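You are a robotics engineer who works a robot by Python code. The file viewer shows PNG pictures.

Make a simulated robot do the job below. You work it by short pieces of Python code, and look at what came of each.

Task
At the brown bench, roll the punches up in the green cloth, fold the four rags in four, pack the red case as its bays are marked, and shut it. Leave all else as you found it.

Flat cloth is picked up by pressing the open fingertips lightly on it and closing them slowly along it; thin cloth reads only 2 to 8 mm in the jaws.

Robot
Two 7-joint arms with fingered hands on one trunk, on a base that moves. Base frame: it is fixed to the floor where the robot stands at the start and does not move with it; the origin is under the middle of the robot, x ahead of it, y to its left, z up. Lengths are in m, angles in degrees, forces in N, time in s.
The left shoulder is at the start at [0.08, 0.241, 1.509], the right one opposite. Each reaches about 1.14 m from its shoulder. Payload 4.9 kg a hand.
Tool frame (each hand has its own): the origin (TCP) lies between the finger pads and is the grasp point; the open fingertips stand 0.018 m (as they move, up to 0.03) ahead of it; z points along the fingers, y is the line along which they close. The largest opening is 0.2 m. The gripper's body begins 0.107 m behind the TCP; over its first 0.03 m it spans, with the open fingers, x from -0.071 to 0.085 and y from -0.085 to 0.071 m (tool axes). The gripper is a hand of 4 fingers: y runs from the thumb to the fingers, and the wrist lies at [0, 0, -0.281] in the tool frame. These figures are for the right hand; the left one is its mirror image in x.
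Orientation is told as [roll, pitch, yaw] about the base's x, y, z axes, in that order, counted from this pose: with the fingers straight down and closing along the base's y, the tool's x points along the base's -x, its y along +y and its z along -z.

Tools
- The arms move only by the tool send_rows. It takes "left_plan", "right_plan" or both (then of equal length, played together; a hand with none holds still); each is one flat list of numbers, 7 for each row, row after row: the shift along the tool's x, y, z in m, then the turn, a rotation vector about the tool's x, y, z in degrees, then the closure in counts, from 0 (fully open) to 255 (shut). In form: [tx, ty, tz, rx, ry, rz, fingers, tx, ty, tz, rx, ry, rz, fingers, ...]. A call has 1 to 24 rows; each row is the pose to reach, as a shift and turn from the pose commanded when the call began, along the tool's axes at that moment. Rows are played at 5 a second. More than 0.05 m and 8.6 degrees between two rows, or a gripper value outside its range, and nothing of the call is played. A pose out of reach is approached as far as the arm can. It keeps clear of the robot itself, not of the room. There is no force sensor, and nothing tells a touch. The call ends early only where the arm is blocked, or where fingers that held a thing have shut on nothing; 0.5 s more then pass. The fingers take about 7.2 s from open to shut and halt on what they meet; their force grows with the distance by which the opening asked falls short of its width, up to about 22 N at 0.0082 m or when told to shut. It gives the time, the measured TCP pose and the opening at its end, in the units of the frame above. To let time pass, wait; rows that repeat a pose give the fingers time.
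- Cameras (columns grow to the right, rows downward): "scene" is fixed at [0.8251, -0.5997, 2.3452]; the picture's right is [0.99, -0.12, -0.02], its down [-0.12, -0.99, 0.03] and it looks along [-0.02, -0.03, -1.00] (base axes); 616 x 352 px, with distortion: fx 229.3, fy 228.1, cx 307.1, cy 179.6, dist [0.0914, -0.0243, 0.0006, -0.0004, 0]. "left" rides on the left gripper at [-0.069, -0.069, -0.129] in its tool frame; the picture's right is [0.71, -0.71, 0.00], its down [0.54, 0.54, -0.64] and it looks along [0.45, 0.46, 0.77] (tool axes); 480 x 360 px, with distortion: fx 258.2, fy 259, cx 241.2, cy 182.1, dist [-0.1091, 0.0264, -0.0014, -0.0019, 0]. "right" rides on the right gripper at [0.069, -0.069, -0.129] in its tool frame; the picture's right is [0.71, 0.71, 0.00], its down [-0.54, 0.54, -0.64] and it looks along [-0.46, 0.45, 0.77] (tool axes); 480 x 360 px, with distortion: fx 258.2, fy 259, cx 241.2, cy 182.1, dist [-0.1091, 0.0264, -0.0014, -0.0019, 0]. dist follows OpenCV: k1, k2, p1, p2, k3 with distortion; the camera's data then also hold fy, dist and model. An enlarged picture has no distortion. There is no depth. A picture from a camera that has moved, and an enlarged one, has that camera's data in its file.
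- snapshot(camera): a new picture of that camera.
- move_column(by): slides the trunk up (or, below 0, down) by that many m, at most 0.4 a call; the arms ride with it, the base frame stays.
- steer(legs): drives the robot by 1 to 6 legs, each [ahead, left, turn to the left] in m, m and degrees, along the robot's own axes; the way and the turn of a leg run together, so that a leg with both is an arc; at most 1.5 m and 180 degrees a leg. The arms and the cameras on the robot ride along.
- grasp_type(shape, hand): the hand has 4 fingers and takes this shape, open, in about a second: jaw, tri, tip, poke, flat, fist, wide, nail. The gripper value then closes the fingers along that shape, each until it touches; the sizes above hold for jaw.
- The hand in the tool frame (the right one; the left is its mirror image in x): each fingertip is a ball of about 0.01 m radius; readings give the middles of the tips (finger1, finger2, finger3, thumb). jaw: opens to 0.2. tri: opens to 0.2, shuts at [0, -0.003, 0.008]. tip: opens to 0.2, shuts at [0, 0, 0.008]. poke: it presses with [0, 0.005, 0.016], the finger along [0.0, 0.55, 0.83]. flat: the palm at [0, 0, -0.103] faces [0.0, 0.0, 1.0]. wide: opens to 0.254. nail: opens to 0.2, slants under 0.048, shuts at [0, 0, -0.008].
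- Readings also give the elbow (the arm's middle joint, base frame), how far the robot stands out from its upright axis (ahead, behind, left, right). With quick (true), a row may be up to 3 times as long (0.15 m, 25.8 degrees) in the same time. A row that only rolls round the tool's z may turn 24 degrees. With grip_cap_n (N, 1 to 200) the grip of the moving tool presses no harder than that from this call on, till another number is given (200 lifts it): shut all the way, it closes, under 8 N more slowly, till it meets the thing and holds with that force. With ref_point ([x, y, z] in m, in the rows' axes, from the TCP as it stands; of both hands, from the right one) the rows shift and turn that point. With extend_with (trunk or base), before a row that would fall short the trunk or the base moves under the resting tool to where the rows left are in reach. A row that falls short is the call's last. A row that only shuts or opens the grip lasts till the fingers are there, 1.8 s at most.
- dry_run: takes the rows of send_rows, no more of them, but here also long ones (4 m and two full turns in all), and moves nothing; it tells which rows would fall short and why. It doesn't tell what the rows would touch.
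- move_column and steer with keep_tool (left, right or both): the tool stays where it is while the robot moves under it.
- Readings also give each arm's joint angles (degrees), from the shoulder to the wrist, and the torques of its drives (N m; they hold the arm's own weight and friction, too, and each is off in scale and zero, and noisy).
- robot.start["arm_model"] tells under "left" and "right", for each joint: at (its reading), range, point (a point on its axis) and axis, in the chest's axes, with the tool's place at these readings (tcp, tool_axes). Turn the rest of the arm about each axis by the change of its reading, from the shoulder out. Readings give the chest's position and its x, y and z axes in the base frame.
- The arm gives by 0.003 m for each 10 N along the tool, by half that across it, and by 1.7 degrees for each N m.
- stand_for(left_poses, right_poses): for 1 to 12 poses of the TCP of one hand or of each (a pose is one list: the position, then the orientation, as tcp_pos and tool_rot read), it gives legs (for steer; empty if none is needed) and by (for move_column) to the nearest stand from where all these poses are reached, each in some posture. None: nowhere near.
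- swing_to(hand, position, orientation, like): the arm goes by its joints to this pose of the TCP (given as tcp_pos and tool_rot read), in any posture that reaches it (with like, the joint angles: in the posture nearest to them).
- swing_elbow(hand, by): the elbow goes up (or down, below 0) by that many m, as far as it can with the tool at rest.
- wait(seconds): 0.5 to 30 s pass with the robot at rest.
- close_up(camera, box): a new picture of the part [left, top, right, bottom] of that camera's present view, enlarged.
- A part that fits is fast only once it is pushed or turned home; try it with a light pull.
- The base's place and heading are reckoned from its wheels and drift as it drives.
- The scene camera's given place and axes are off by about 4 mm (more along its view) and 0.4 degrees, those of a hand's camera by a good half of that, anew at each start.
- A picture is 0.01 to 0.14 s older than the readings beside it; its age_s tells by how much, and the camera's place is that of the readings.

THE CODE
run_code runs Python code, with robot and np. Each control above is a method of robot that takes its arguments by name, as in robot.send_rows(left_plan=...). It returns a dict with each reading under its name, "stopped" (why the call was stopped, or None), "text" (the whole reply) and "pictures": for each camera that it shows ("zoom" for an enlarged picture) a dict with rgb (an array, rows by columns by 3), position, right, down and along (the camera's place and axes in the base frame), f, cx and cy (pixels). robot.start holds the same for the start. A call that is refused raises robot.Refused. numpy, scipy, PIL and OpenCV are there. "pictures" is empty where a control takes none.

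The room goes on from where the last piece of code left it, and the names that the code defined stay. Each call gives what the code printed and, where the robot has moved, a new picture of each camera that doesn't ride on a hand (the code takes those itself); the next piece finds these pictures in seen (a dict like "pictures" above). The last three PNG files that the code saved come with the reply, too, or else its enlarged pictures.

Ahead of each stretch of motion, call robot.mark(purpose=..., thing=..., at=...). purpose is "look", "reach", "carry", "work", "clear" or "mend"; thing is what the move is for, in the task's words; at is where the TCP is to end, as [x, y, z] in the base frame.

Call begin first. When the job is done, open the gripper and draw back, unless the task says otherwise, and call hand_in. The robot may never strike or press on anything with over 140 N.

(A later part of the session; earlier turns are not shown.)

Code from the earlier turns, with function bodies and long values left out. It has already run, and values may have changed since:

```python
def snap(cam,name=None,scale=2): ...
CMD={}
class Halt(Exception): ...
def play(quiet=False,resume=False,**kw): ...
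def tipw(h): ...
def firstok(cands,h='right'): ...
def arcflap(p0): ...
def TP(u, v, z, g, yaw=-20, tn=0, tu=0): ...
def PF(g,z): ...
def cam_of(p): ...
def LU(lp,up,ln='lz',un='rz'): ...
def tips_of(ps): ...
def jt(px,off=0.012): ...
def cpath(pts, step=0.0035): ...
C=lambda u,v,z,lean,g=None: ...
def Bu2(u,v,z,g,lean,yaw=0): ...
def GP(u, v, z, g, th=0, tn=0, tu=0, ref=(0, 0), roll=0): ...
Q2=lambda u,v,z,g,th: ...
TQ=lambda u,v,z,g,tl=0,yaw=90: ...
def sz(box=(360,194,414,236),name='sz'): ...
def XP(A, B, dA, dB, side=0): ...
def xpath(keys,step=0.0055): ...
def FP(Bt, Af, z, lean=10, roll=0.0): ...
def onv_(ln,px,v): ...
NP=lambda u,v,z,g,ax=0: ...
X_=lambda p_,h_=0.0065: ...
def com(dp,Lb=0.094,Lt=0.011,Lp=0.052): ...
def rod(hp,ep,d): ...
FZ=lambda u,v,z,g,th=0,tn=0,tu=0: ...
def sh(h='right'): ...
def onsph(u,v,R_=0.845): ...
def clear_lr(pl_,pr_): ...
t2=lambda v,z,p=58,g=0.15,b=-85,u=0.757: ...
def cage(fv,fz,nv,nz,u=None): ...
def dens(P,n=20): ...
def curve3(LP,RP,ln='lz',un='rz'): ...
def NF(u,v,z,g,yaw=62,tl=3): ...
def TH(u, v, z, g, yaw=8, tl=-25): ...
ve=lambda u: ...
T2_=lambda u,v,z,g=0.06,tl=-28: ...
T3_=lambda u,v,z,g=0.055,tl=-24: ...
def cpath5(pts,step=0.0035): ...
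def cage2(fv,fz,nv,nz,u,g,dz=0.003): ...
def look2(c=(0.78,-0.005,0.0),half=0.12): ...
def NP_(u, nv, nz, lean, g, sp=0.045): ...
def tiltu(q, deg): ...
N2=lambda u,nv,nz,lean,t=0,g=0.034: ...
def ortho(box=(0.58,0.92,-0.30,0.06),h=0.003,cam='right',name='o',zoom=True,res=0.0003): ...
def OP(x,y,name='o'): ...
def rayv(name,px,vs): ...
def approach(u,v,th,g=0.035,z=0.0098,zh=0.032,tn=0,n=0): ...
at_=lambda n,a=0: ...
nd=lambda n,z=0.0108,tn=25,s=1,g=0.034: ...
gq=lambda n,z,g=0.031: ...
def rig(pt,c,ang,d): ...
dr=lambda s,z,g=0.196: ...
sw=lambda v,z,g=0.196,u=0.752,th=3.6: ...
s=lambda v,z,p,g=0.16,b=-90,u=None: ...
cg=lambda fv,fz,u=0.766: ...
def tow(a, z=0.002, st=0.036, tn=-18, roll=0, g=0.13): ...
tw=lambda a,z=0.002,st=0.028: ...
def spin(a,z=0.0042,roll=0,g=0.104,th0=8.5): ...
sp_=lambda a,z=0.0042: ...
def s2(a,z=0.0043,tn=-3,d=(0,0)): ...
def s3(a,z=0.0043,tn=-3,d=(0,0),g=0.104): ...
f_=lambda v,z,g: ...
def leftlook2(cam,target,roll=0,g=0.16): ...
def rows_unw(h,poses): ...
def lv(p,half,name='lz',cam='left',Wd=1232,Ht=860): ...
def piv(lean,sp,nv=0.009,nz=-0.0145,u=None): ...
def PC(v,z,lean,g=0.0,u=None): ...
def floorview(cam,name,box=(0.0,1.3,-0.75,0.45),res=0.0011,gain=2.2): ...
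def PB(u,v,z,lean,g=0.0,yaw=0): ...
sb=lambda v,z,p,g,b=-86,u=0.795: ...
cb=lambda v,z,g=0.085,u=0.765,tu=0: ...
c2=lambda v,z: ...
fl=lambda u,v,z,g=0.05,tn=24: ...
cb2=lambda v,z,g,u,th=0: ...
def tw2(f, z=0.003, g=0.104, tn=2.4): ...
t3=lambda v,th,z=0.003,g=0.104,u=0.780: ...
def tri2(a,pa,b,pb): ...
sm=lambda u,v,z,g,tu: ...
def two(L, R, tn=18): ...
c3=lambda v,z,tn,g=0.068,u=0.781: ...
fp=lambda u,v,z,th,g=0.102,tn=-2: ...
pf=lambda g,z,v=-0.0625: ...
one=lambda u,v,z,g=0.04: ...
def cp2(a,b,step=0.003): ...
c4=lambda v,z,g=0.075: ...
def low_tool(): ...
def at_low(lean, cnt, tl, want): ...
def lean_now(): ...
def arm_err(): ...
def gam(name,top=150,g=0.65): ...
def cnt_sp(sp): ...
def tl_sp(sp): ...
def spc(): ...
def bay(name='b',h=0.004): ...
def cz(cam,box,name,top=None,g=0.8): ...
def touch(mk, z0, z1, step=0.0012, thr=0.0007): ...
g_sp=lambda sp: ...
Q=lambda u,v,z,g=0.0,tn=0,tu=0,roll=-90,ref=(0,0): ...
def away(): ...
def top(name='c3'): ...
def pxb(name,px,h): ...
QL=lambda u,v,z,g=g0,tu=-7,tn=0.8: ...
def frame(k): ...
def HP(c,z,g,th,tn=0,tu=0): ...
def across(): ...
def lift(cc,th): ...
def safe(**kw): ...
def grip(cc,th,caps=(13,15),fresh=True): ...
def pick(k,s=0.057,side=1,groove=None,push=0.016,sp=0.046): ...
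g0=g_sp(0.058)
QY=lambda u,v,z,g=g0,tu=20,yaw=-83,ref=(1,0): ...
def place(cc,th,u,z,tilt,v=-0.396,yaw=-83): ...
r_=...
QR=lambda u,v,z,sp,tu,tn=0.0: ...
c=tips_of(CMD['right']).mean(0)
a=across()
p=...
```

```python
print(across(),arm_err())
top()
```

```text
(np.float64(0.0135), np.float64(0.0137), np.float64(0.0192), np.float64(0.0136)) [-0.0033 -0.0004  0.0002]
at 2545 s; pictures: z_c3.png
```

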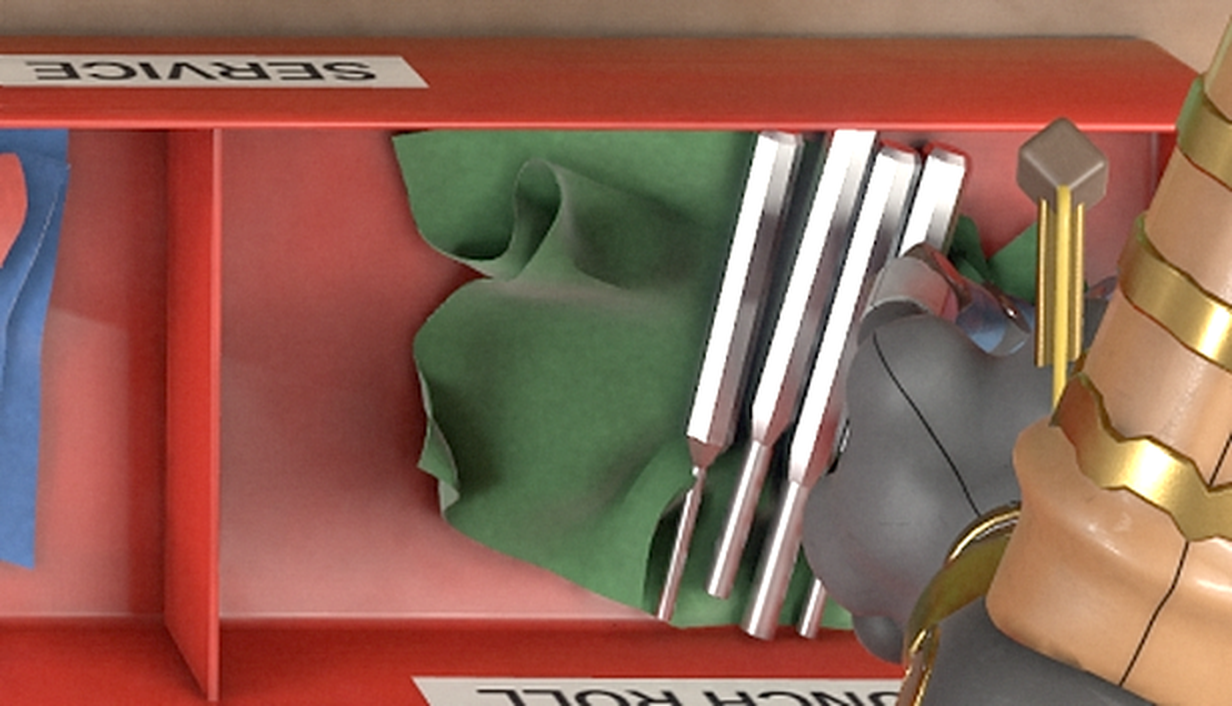

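```python
robot.mark(purpose='work',thing='green cloth: first turn over the punches',at=list(Q(0.795,-0.400,0.038,0,0,-22)[0]))
p=firstok([[(Q(0.862,-0.406,0.040,0,0,-22),3),(Q(0.845,-0.404,0.052,0,0,-22),3),(Q(0.825,-0.402,0.052,0,0,-22),3)]])
play(right=p,resume=True,grip_cap_n=22)
print(across(),arm_err());top('f1a');snap('right','f1ar')
p=firstok([[(Q(0.808,-0.400,0.046,0,0,-22),3),(Q(0.795,-0.399,0.040,0,0,-22),3)]])
play(right=p,resume=True,grip_cap_n=22)
print(across(),arm_err());top('f1b');snap('right','f1br')
```

```text
cand 0 9
right t 2547.6 tcp [ 0.8215 -0.4016  0.9137] err [-0.4  0.5  0.3] gap 0.0012 q [92.1, 52.3, 77.2, 65.8, -30.1, -93.6, -68.1]
(np.float64(0.0154), np.float64(0.0142), np.float64(0.019), np.float64(0.0136)) [-0.0005  0.0004  0.0003]
cand 0 6
right t 2549.3 tcp [ 0.7923 -0.3989  0.9012] err [ 0.3  0.1 -0.2] gap 0.0018 q [94.3, 51.1, 77.0, 65.5, -29.3, -93.8, -70.3]
(np.float64(0.0148), np.float64(0.0141), np.float64(0.0186), np.float64(0.013)) [ 0.0003  0.0001 -0.0002]
at 2550 s; pictures: scene, s_f1ar.png, z_f1b.png, s_f1br.png
```

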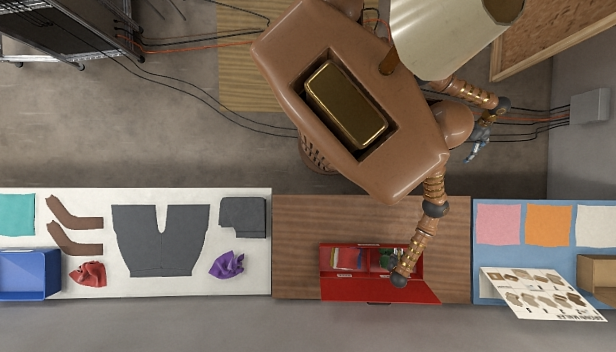

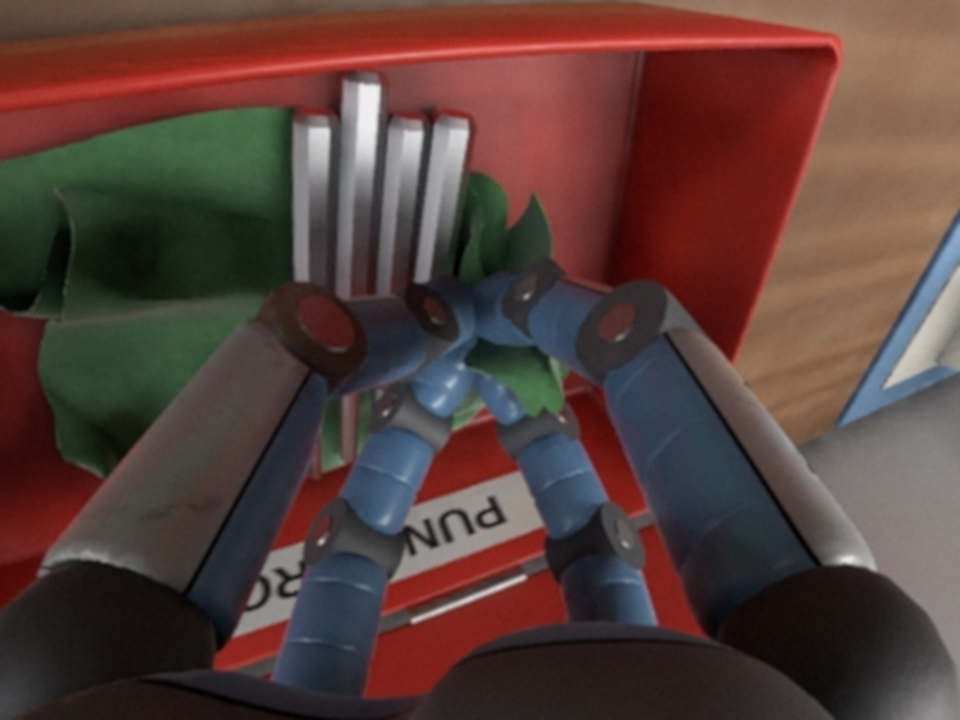

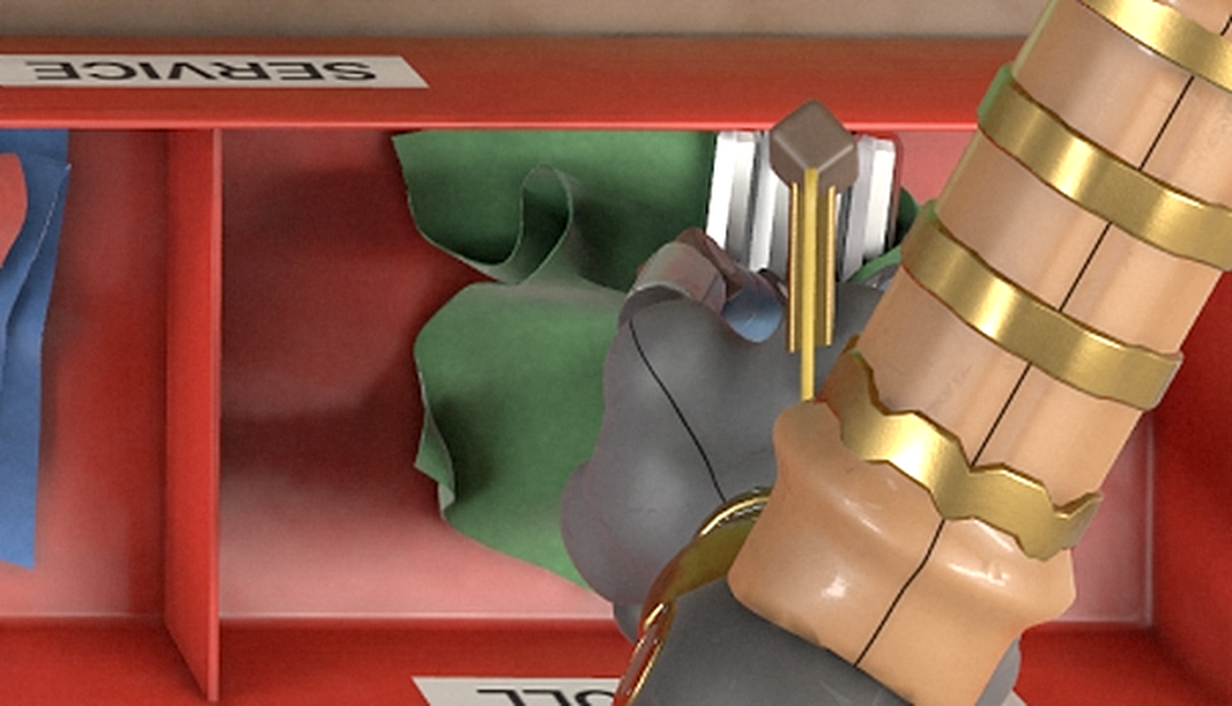

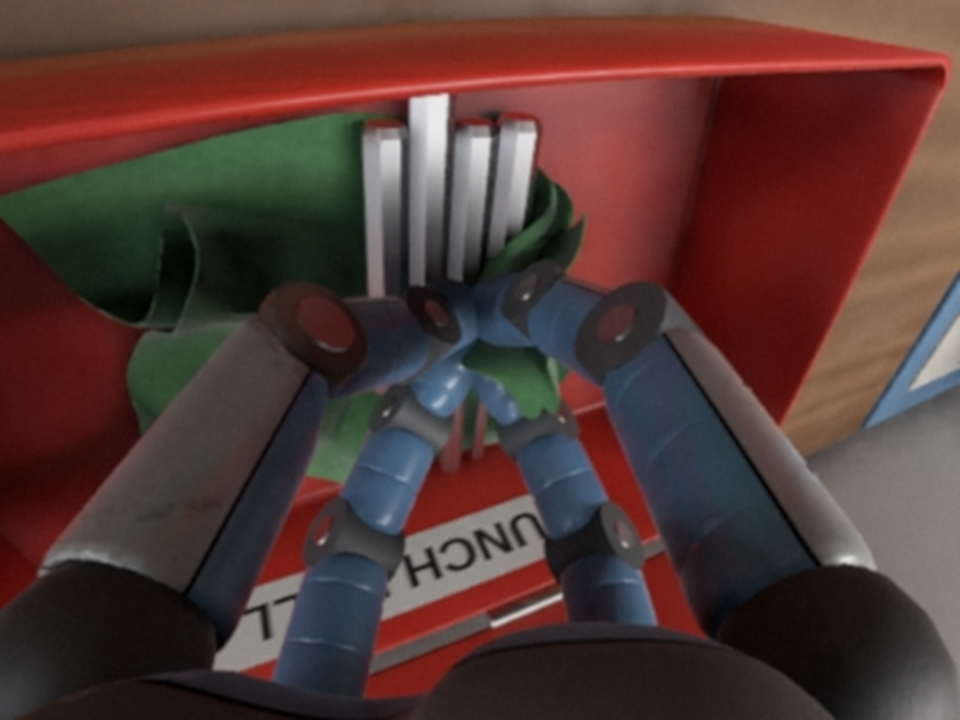

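View /workdir/runs/start0/z_f1a.png

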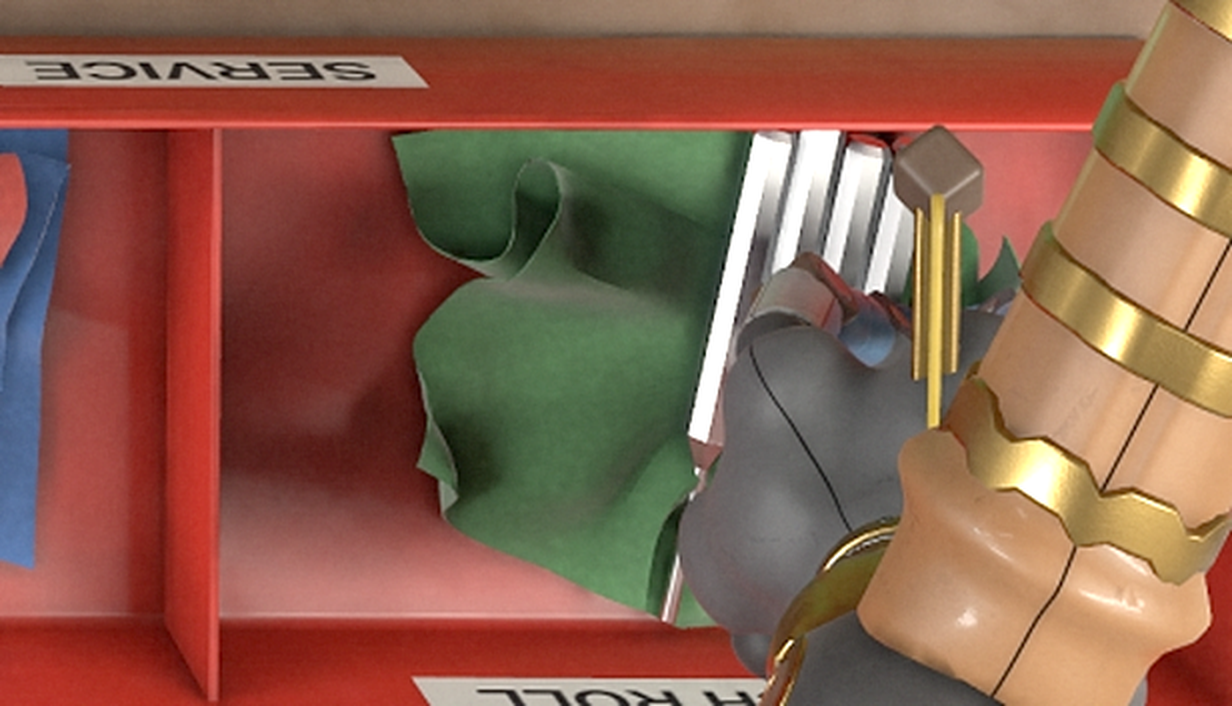

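```python
robot.mark(purpose='work',thing='green cloth: lay the first turn on the punches',at=list(QR(0.79,-0.40,0.032,0.06,8)[0]))
p=firstok([[(Q(0.789,-0.399,0.034,0,0,-8),4),(QR(0.794,-0.399,0.033,0.026,2),4),(QR(0.790,-0.400,0.033,0.06,8),8)]])
play(right=p,resume=True,grip_cap_n=22)
print(across(),arm_err());snap('right','f2ar')
robot.mark(purpose='clear',thing='green cloth',at=list(Q(0.865,-0.385,0.16,0.1,10,20)[0]))
away()
top('f2b');bay('f2o',0.012)
```

```text
cand 0 16
right t 2553.7 tcp [ 0.7617 -0.4002  0.899 ] err [ 0.3 -0.2 -0.1] gap 0.0654 q [89.3, 48.1, 65.2, 63.4, -49.9, -87.1, -55.7]
(np.float64(0.0588), np.float64(0.059), np.float64(0.0587), np.float64(0.0595)) [ 0.0003 -0.0002 -0.0001]
cand 0 11
at 2556 s; pictures: scene, s_f2ar.png, z_f2b.png, z_f2o.png
```

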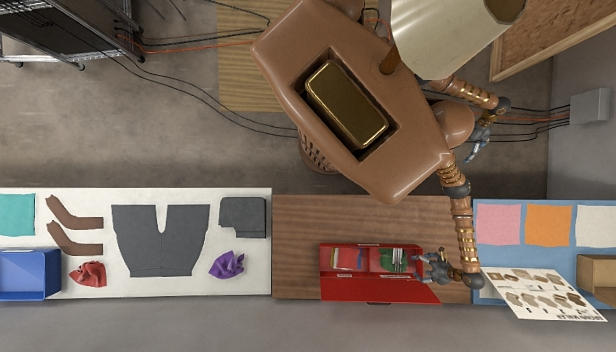

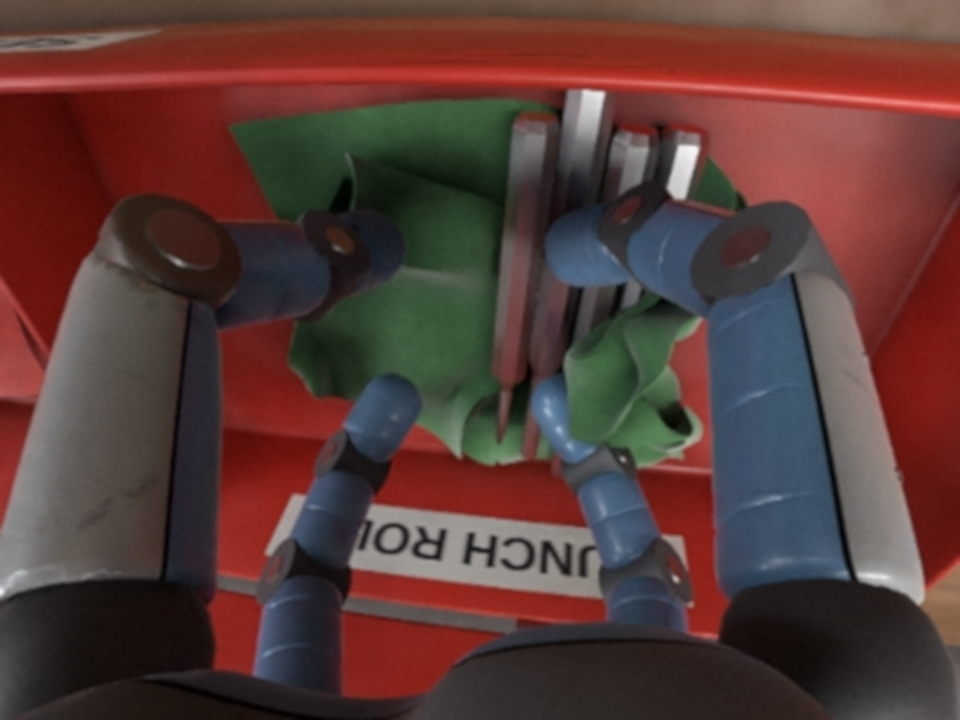

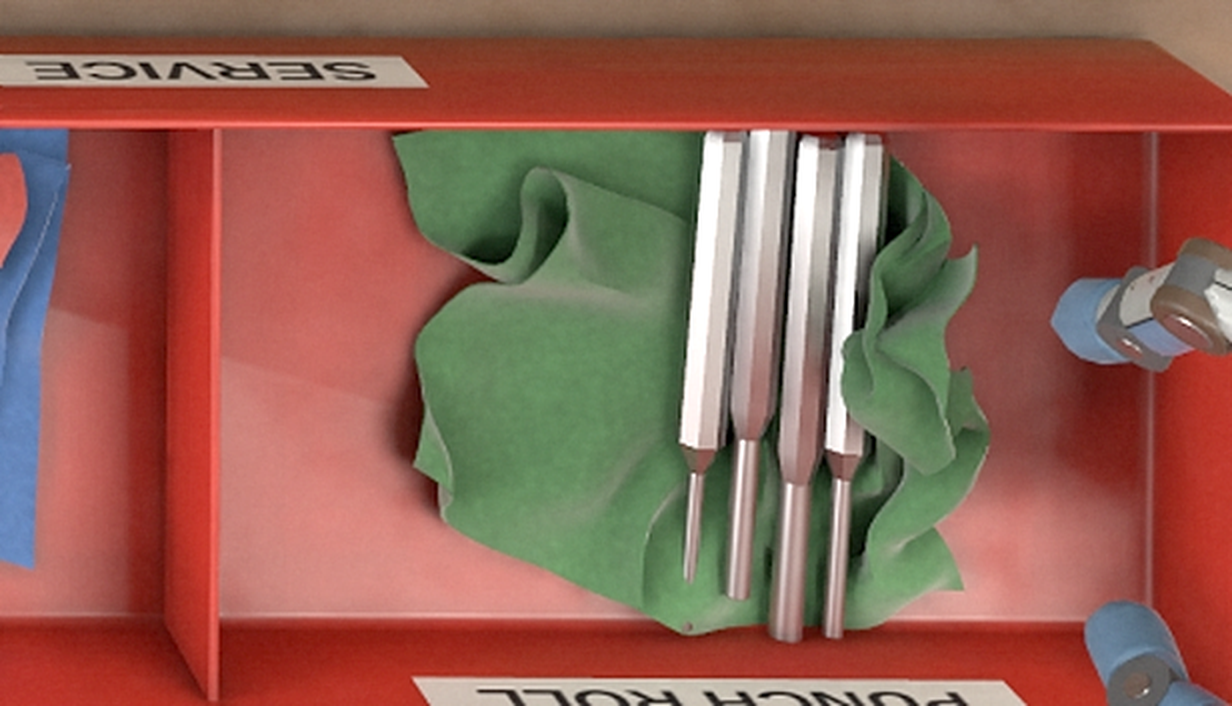

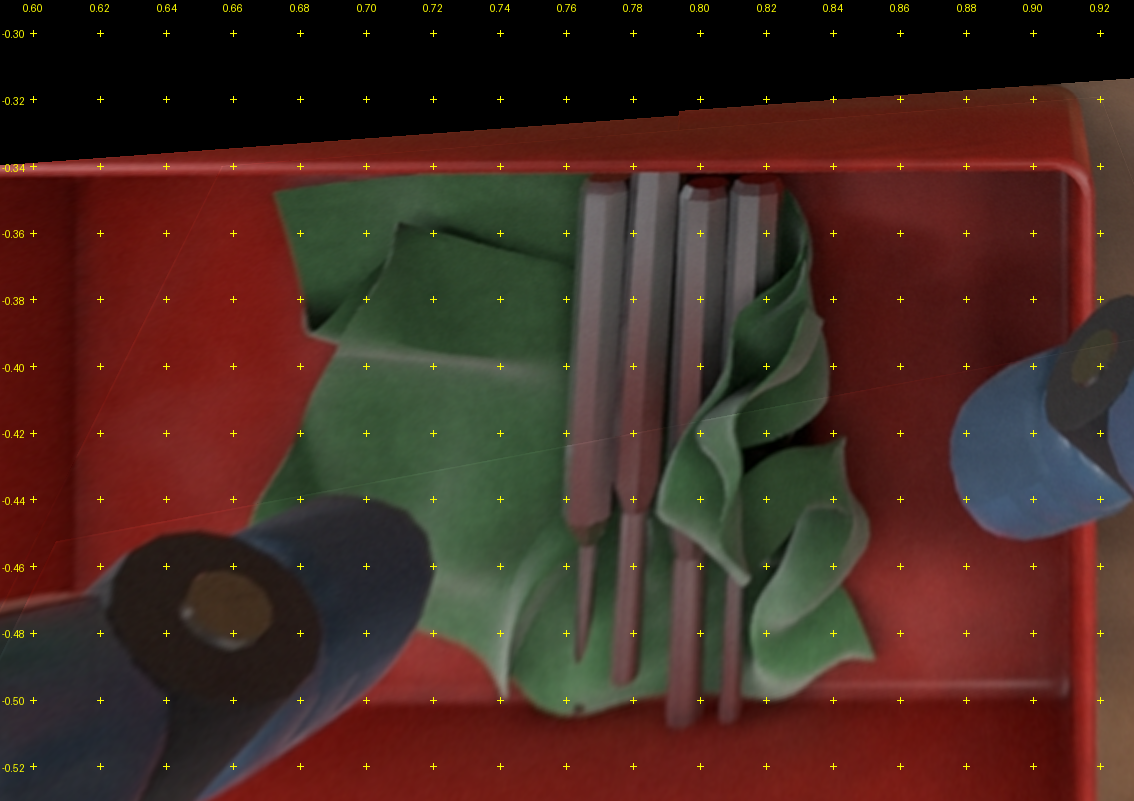

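```python
robot.mark(purpose='work',thing='green cloth: sweep the first turn over the punches',at=list(QR(0.772,-0.415,0.032,0.07,12)[0]))
p=firstok([[(QR(0.860,-0.413,0.10,0.07,0),6),(QR(0.861,-0.414,0.055,0.07,0),3),(QR(0.861,-0.414,0.029,0.07,0),4)]])
play(right=p,resume=True,grip_cap_n=22)
print(across(),arm_err());snap('right','f3ar')
p=firstok([[(QR(0.835,-0.414,0.030,0.07,5),5),(QR(0.815,-0.414,0.0325,0.07,10),4),(QR(0.795,-0.414,0.032,0.07,12),4)]])
play(right=p,resume=True)
print(across(),arm_err());snap('right','f3br')
p=firstok([[(QR(0.772,-0.414,0.031,0.07,12),5)]])
play(right=p,resume=True)
print(across(),arm_err());snap('right','f3cr')
robot.mark(purpose='clear',thing='green cloth',at=list(Q(0.865,-0.385,0.16,0.1,10,20)[0]))
away()
top('f3b');bay('f3o',0.012)
```

```text
cand 0 13
right t 2559.3 tcp [ 0.8252 -0.4142  0.8903] err [-0.8 -0.2 -0.7] gap 0.0801 q [90.2, 51.4, 67.2, 56.9, -46.1, -84.6, -53.5]
(np.float64(0.0708), np.float64(0.0697), np.float64(0.0702), np.float64(0.0697)) [-0.0008 -0.0002 -0.0007]
cand 0 13
right t 2562.3 tcp [ 0.7628 -0.4138  0.901 ] err [ 0.4  0.1 -0.1] gap 0.0801 q [91.3, 49.1, 62.0, 58.2, -53.4, -85.6, -51.9]
(np.float64(0.0708), np.float64(0.0697), np.float64(0.0702), np.float64(0.0697)) [ 0.0004  0.0002 -0.0001]
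cand 0 5
right t 2563.6 tcp [ 0.7392 -0.4138  0.9003] err [-0.2  0.2  0.2] gap 0.0801 q [92.4, 48.4, 62.1, 59.7, -52.7, -85.8, -54.1]
(np.float64(0.0708), np.float64(0.0697), np.float64(0.0702), np.float64(0.0697)) [-0.0002  0.0002  0.0002]
cand 0 11
at 2566 s; pictures: scene, s_f3cr.png, z_f3b.png, z_f3o.png
```

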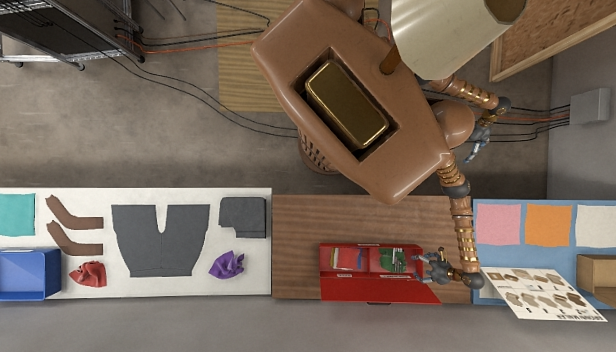

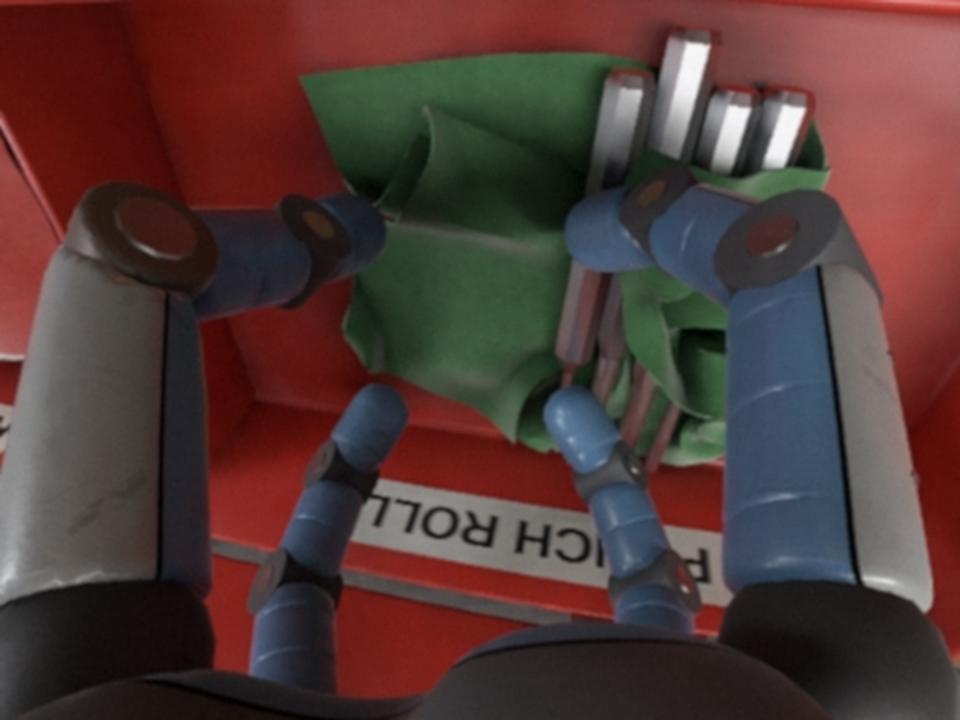

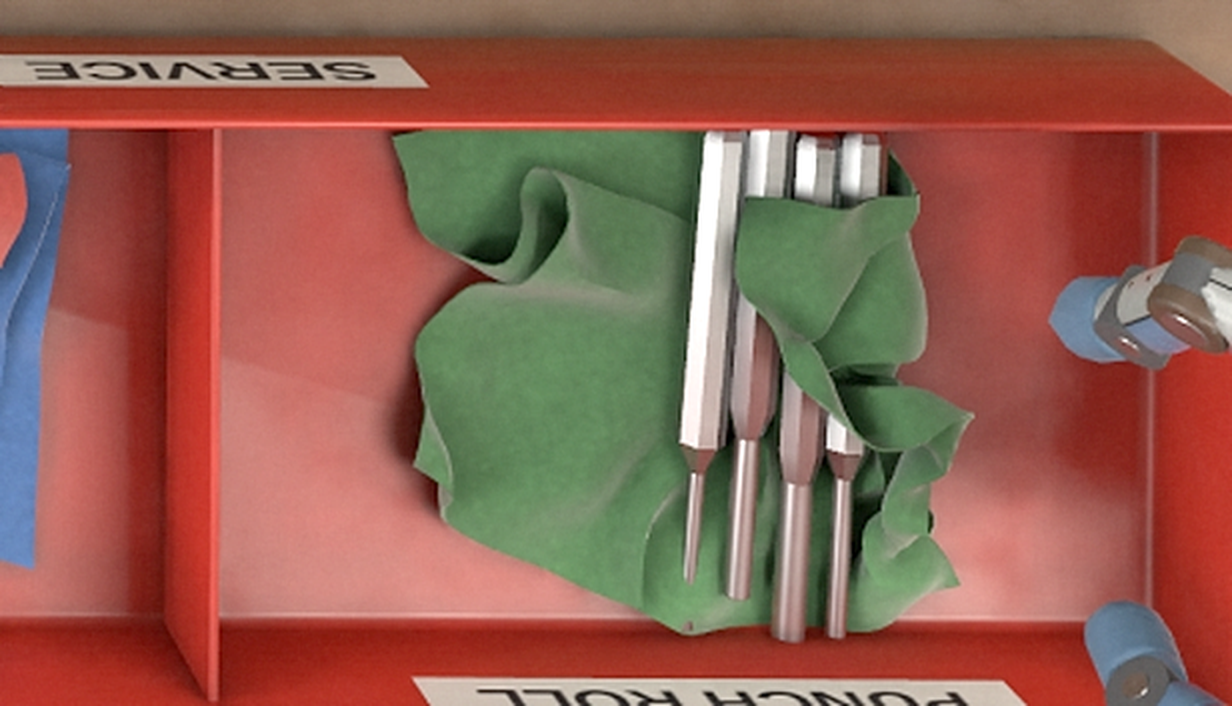

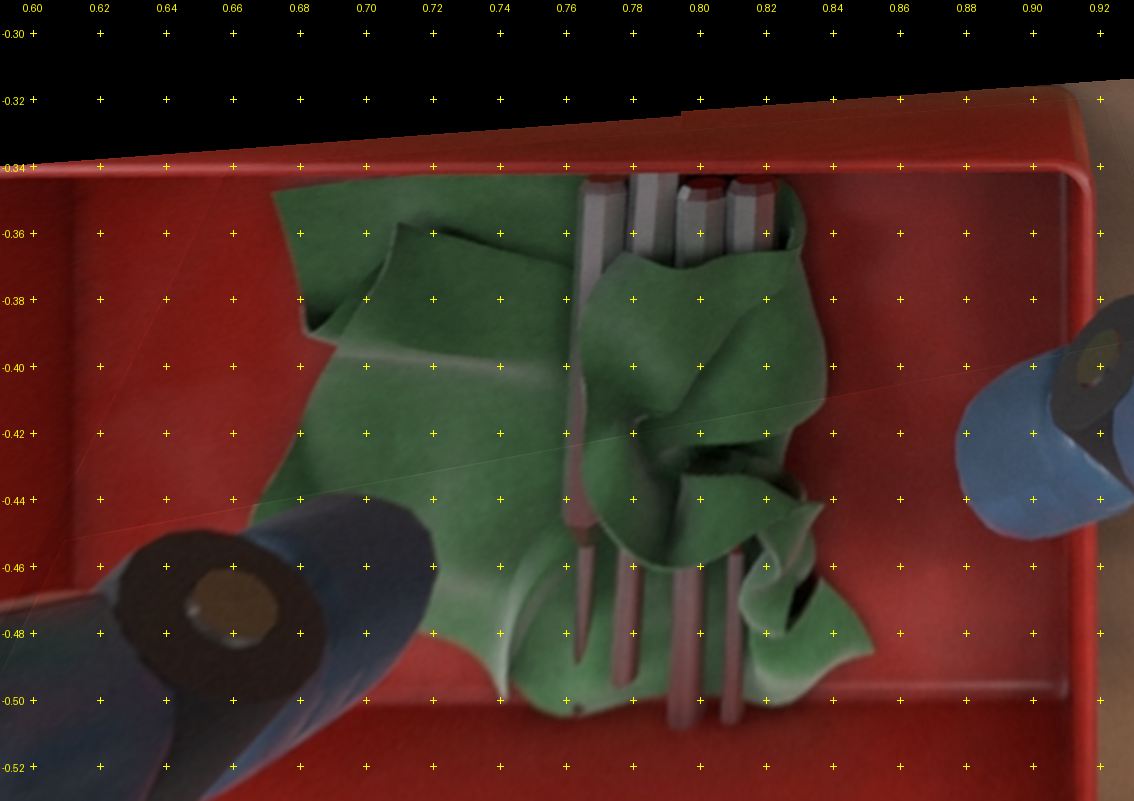

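View /workdir/runs/start0/s_f3br.png

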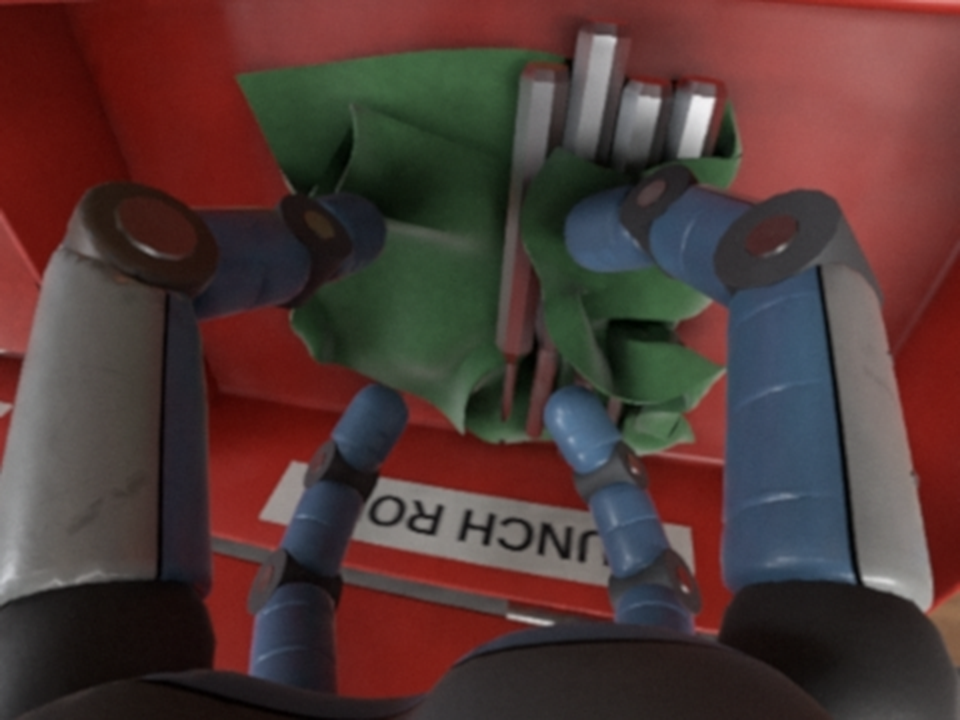

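View /workdir/runs/start0/s_f3ar.png

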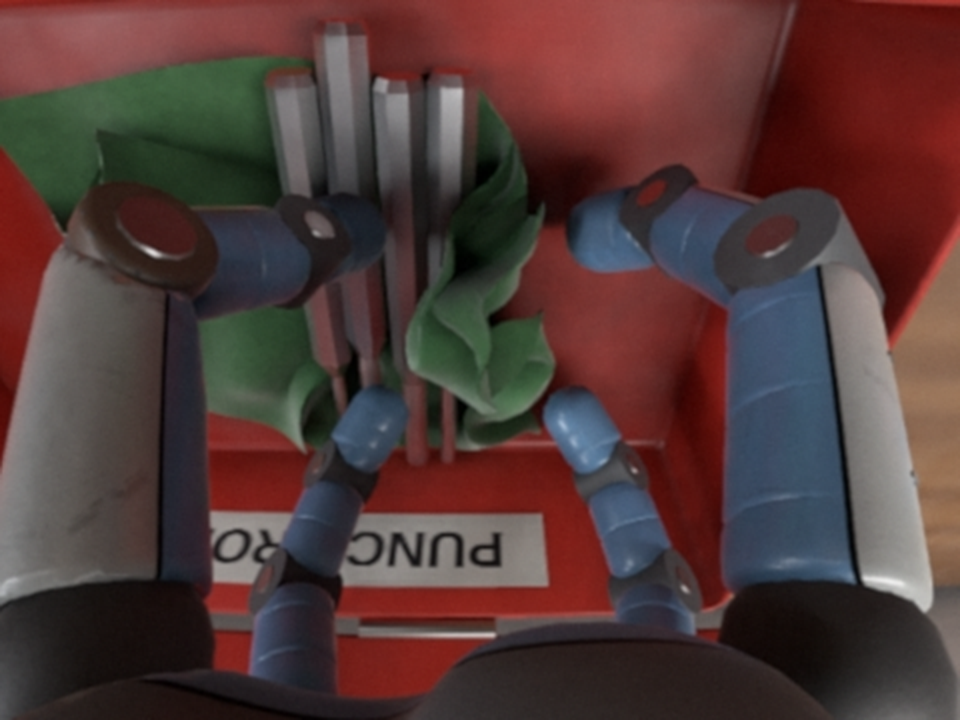

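```python
QL=lambda u,v,z,sp,tu,tn=0.0:Q(u,v,z,max(g_sp(sp),0) if sp>0 else 0,tn,tu,-90,(-1,0))
robot.mark(purpose='work',thing='green cloth: sweep the first turn over the punches',at=list(QR(0.772,-0.425,0.032,0.03,12)[0]))
p=firstok([[(QR(0.868,-0.425,0.11,0.04,0),8),(QR(0.872,-0.428,0.065,0.028,-5),5),(QR(0.872,-0.430,0.038,0.028,-8),3),(QR(0.84,-0.430,0.038,0.028,0),4),(QR(0.815,-0.430,0.035,0.028,8),4),(QR(0.795,-0.430,0.031,0.030,12),4),(QR(0.775,-0.430,0.029,0.034,12),4)]])
play(right=p,resume=True,grip_cap_n=22)
print(across(),arm_err());snap('right','f4ar')
robot.mark(purpose='reach',thing='green cloth: left hem',at=list(QL(0.692,-0.405,0.01,0.06,-15)[0]))
p=firstok([[(QR(0.76,-0.425,0.058,0.04,8),3),(QL(0.692,-0.405,0.05,0.062,-15),8)]])
play(right=p,resume=True)
top('f4b');snap('right','f4br');bay('f4o',0.012)
```

```text
cand 0 32
right t 2573.6 tcp [ 0.7597 -0.4298  0.8935] err [-0.3  0.2 -0.9] gap 0.0282 q [94.9, 51.2, 61.6, 51.8, -55.3, -83.2, -50.2]
(np.float64(0.0337), np.float64(0.0343), np.float64(0.0333), np.float64(0.0346)) [-0.0003  0.0002 -0.0009]
cand 0 11
right t 2576.9 tcp [ 0.72   -0.4042  0.9191] err [ 0.2  0.8 -0.7] gap 0.0687 q [97.0, 51.4, 74.6, 68.5, -35.5, -94.8, -73.4]
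at 2577 s; pictures: scene, z_f4b.png, s_f4br.png, z_f4o.png
```

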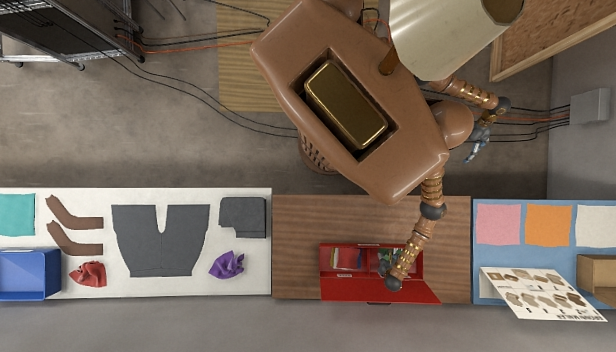

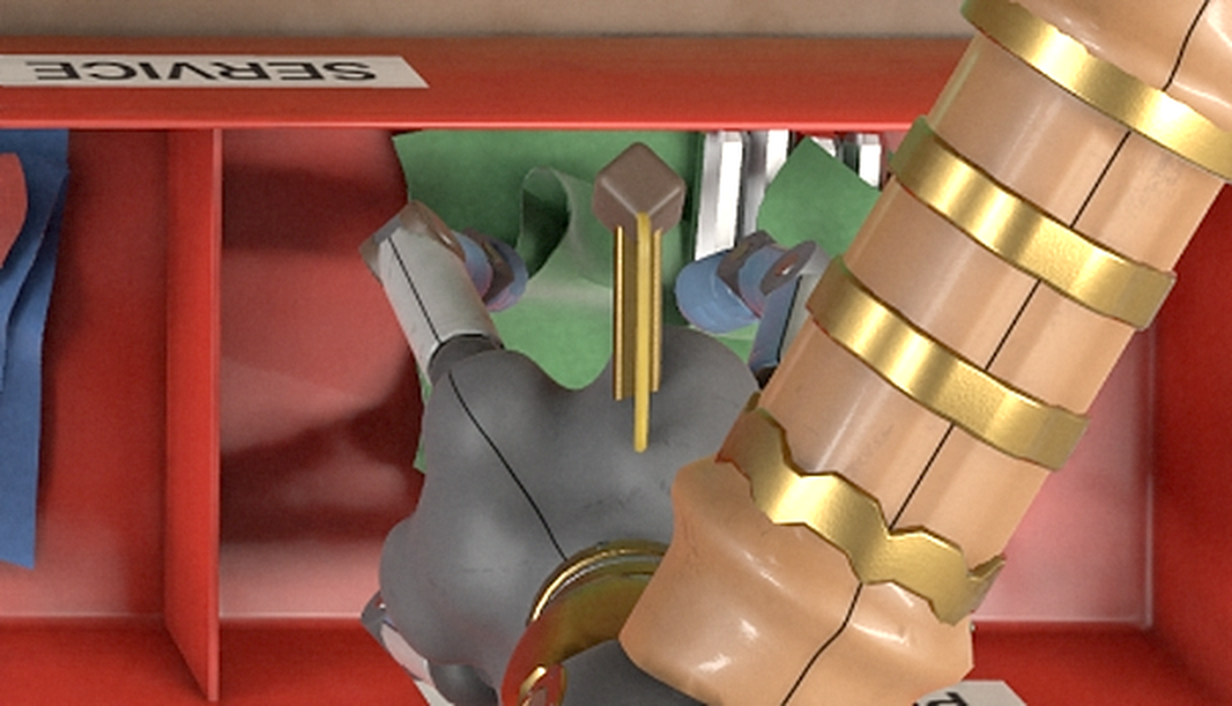

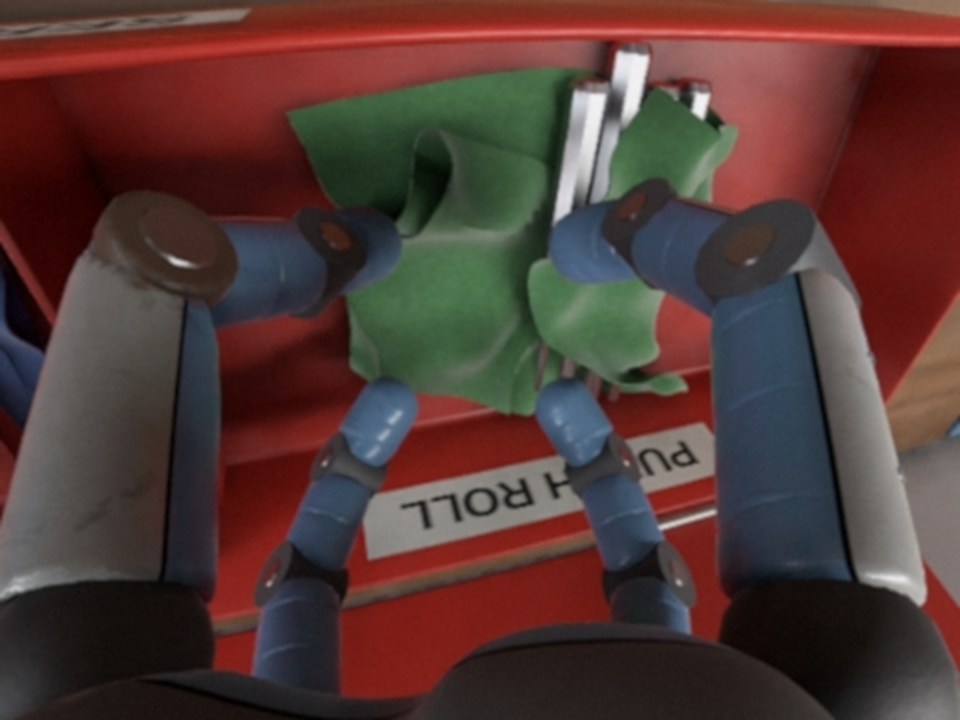

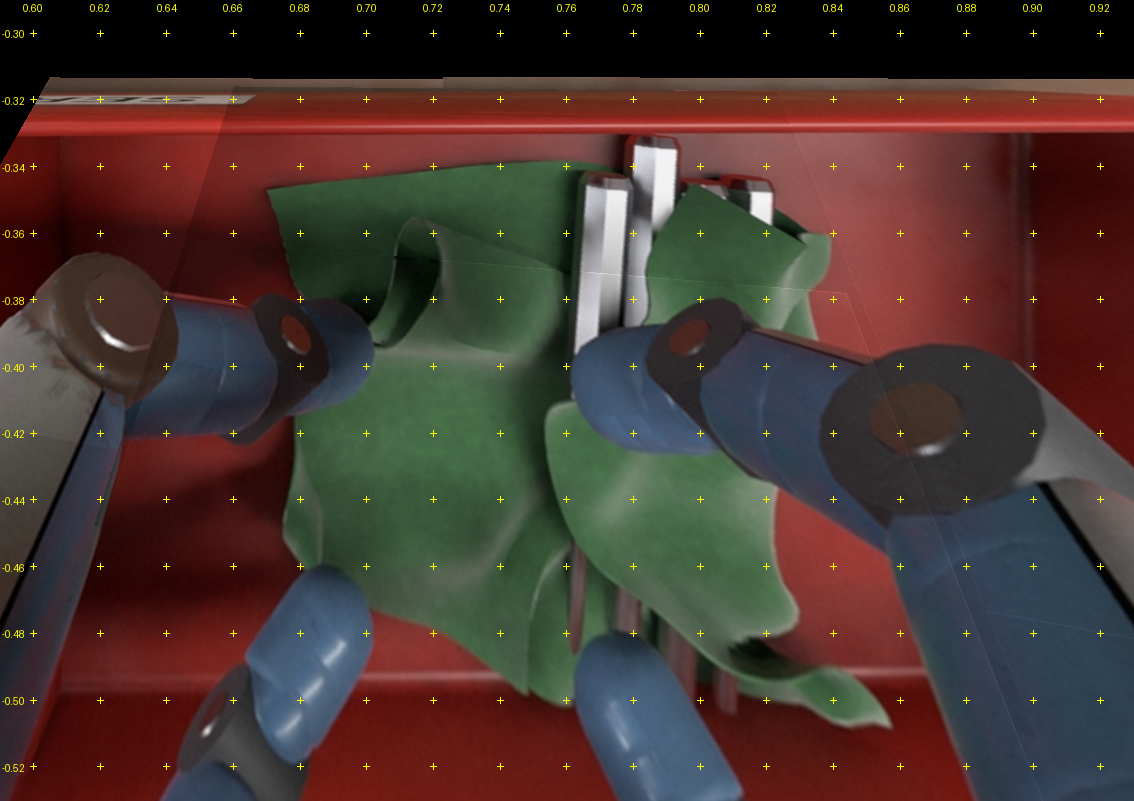

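```python
robot.mark(purpose='reach',thing='green cloth: left hem',at=list(QL(0.691,-0.406,0.009,0.018,-15)[0]))
p=firstok([[(QL(0.691,-0.406,0.022,0.060,-16),4),(QL(0.691,-0.406,0.0103,0.060,-16),4)]])
play(right=p,resume=True,grip_cap_n=22)
print(across(),arm_err());snap('right','f5ar')
wp=[(QL(0.691,-0.406,z,sp,-16),3) for z,sp in zip(np.linspace(0.0102,0.0092,4),np.linspace(0.0495,0.018,4))]+[(QL(0.691,-0.406,0.0082,0,-16),2),(QL(0.691,-0.406,0.0082,0,-16),2)]
p=firstok([wp]);play(right=p,resume=True,grip_cap_n=22)
print(across(),arm_err());snap('right','f5br')
robot.mark(purpose='work',thing='green cloth: second turn over the punches',at=list(QL(0.81,-0.406,0.04,0,10)[0]))
p=firstok([[(QL(0.696,-0.406,0.022,0,-14),3),(QL(0.705,-0.406,0.036,0,-12),3)]]);play(right=p,resume=True,grip_cap_n=22)
print(across(),arm_err());top('f5c');snap('right','f5cr');bay('f5o',0.012)
```

```text
cand 0 8
right t 2579.0 tcp [ 0.7176 -0.405   0.882 ] err [0.1 1.  1.7] gap 0.0666 q [99.7, 50.2, 74.7, 62.9, -34.0, -90.9, -72.8]
(np.float64(0.061), np.float64(0.0605), np.float64(0.0614), np.float64(0.0593)) [-0.      0.001   0.0017]
cand 0 16
right t 2582.6 tcp [ 0.6947 -0.4047  0.8718] err [-0.4  1.3  0.1] gap 0.0192 q [102.2, 49.6, 74.2, 61.5, -33.4, -90.3, -74.4]
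(np.float64(0.0153), np.float64(0.0135), np.float64(0.0134), np.float64(0.0137)) [-0.0005  0.0013  0.0001]
cand 0 6
STOPPED: stopped in row 6 (right hand): the held thing left the tool; the commanded pose is now the measured one
stopped in row 6 (right hand): the held thing left the tool; the commanded pose is now the measured one
right t 2584.8 tcp [ 0.7096 -0.4061  0.8993] err [-0.3 -0.1  0.1] gap 0.0 q [98.0, 50.4, 73.6, 66.0, -36.8, -91.8, -72.2]
(np.float64(0.014), np.float64(0.0143), np.float64(0.0135), np.float64(0.0123)) [-0.0003 -0.0001  0.0001]
at 2587 s; pictures: scene, z_f5c.png, s_f5cr.png, z_f5o.png
```

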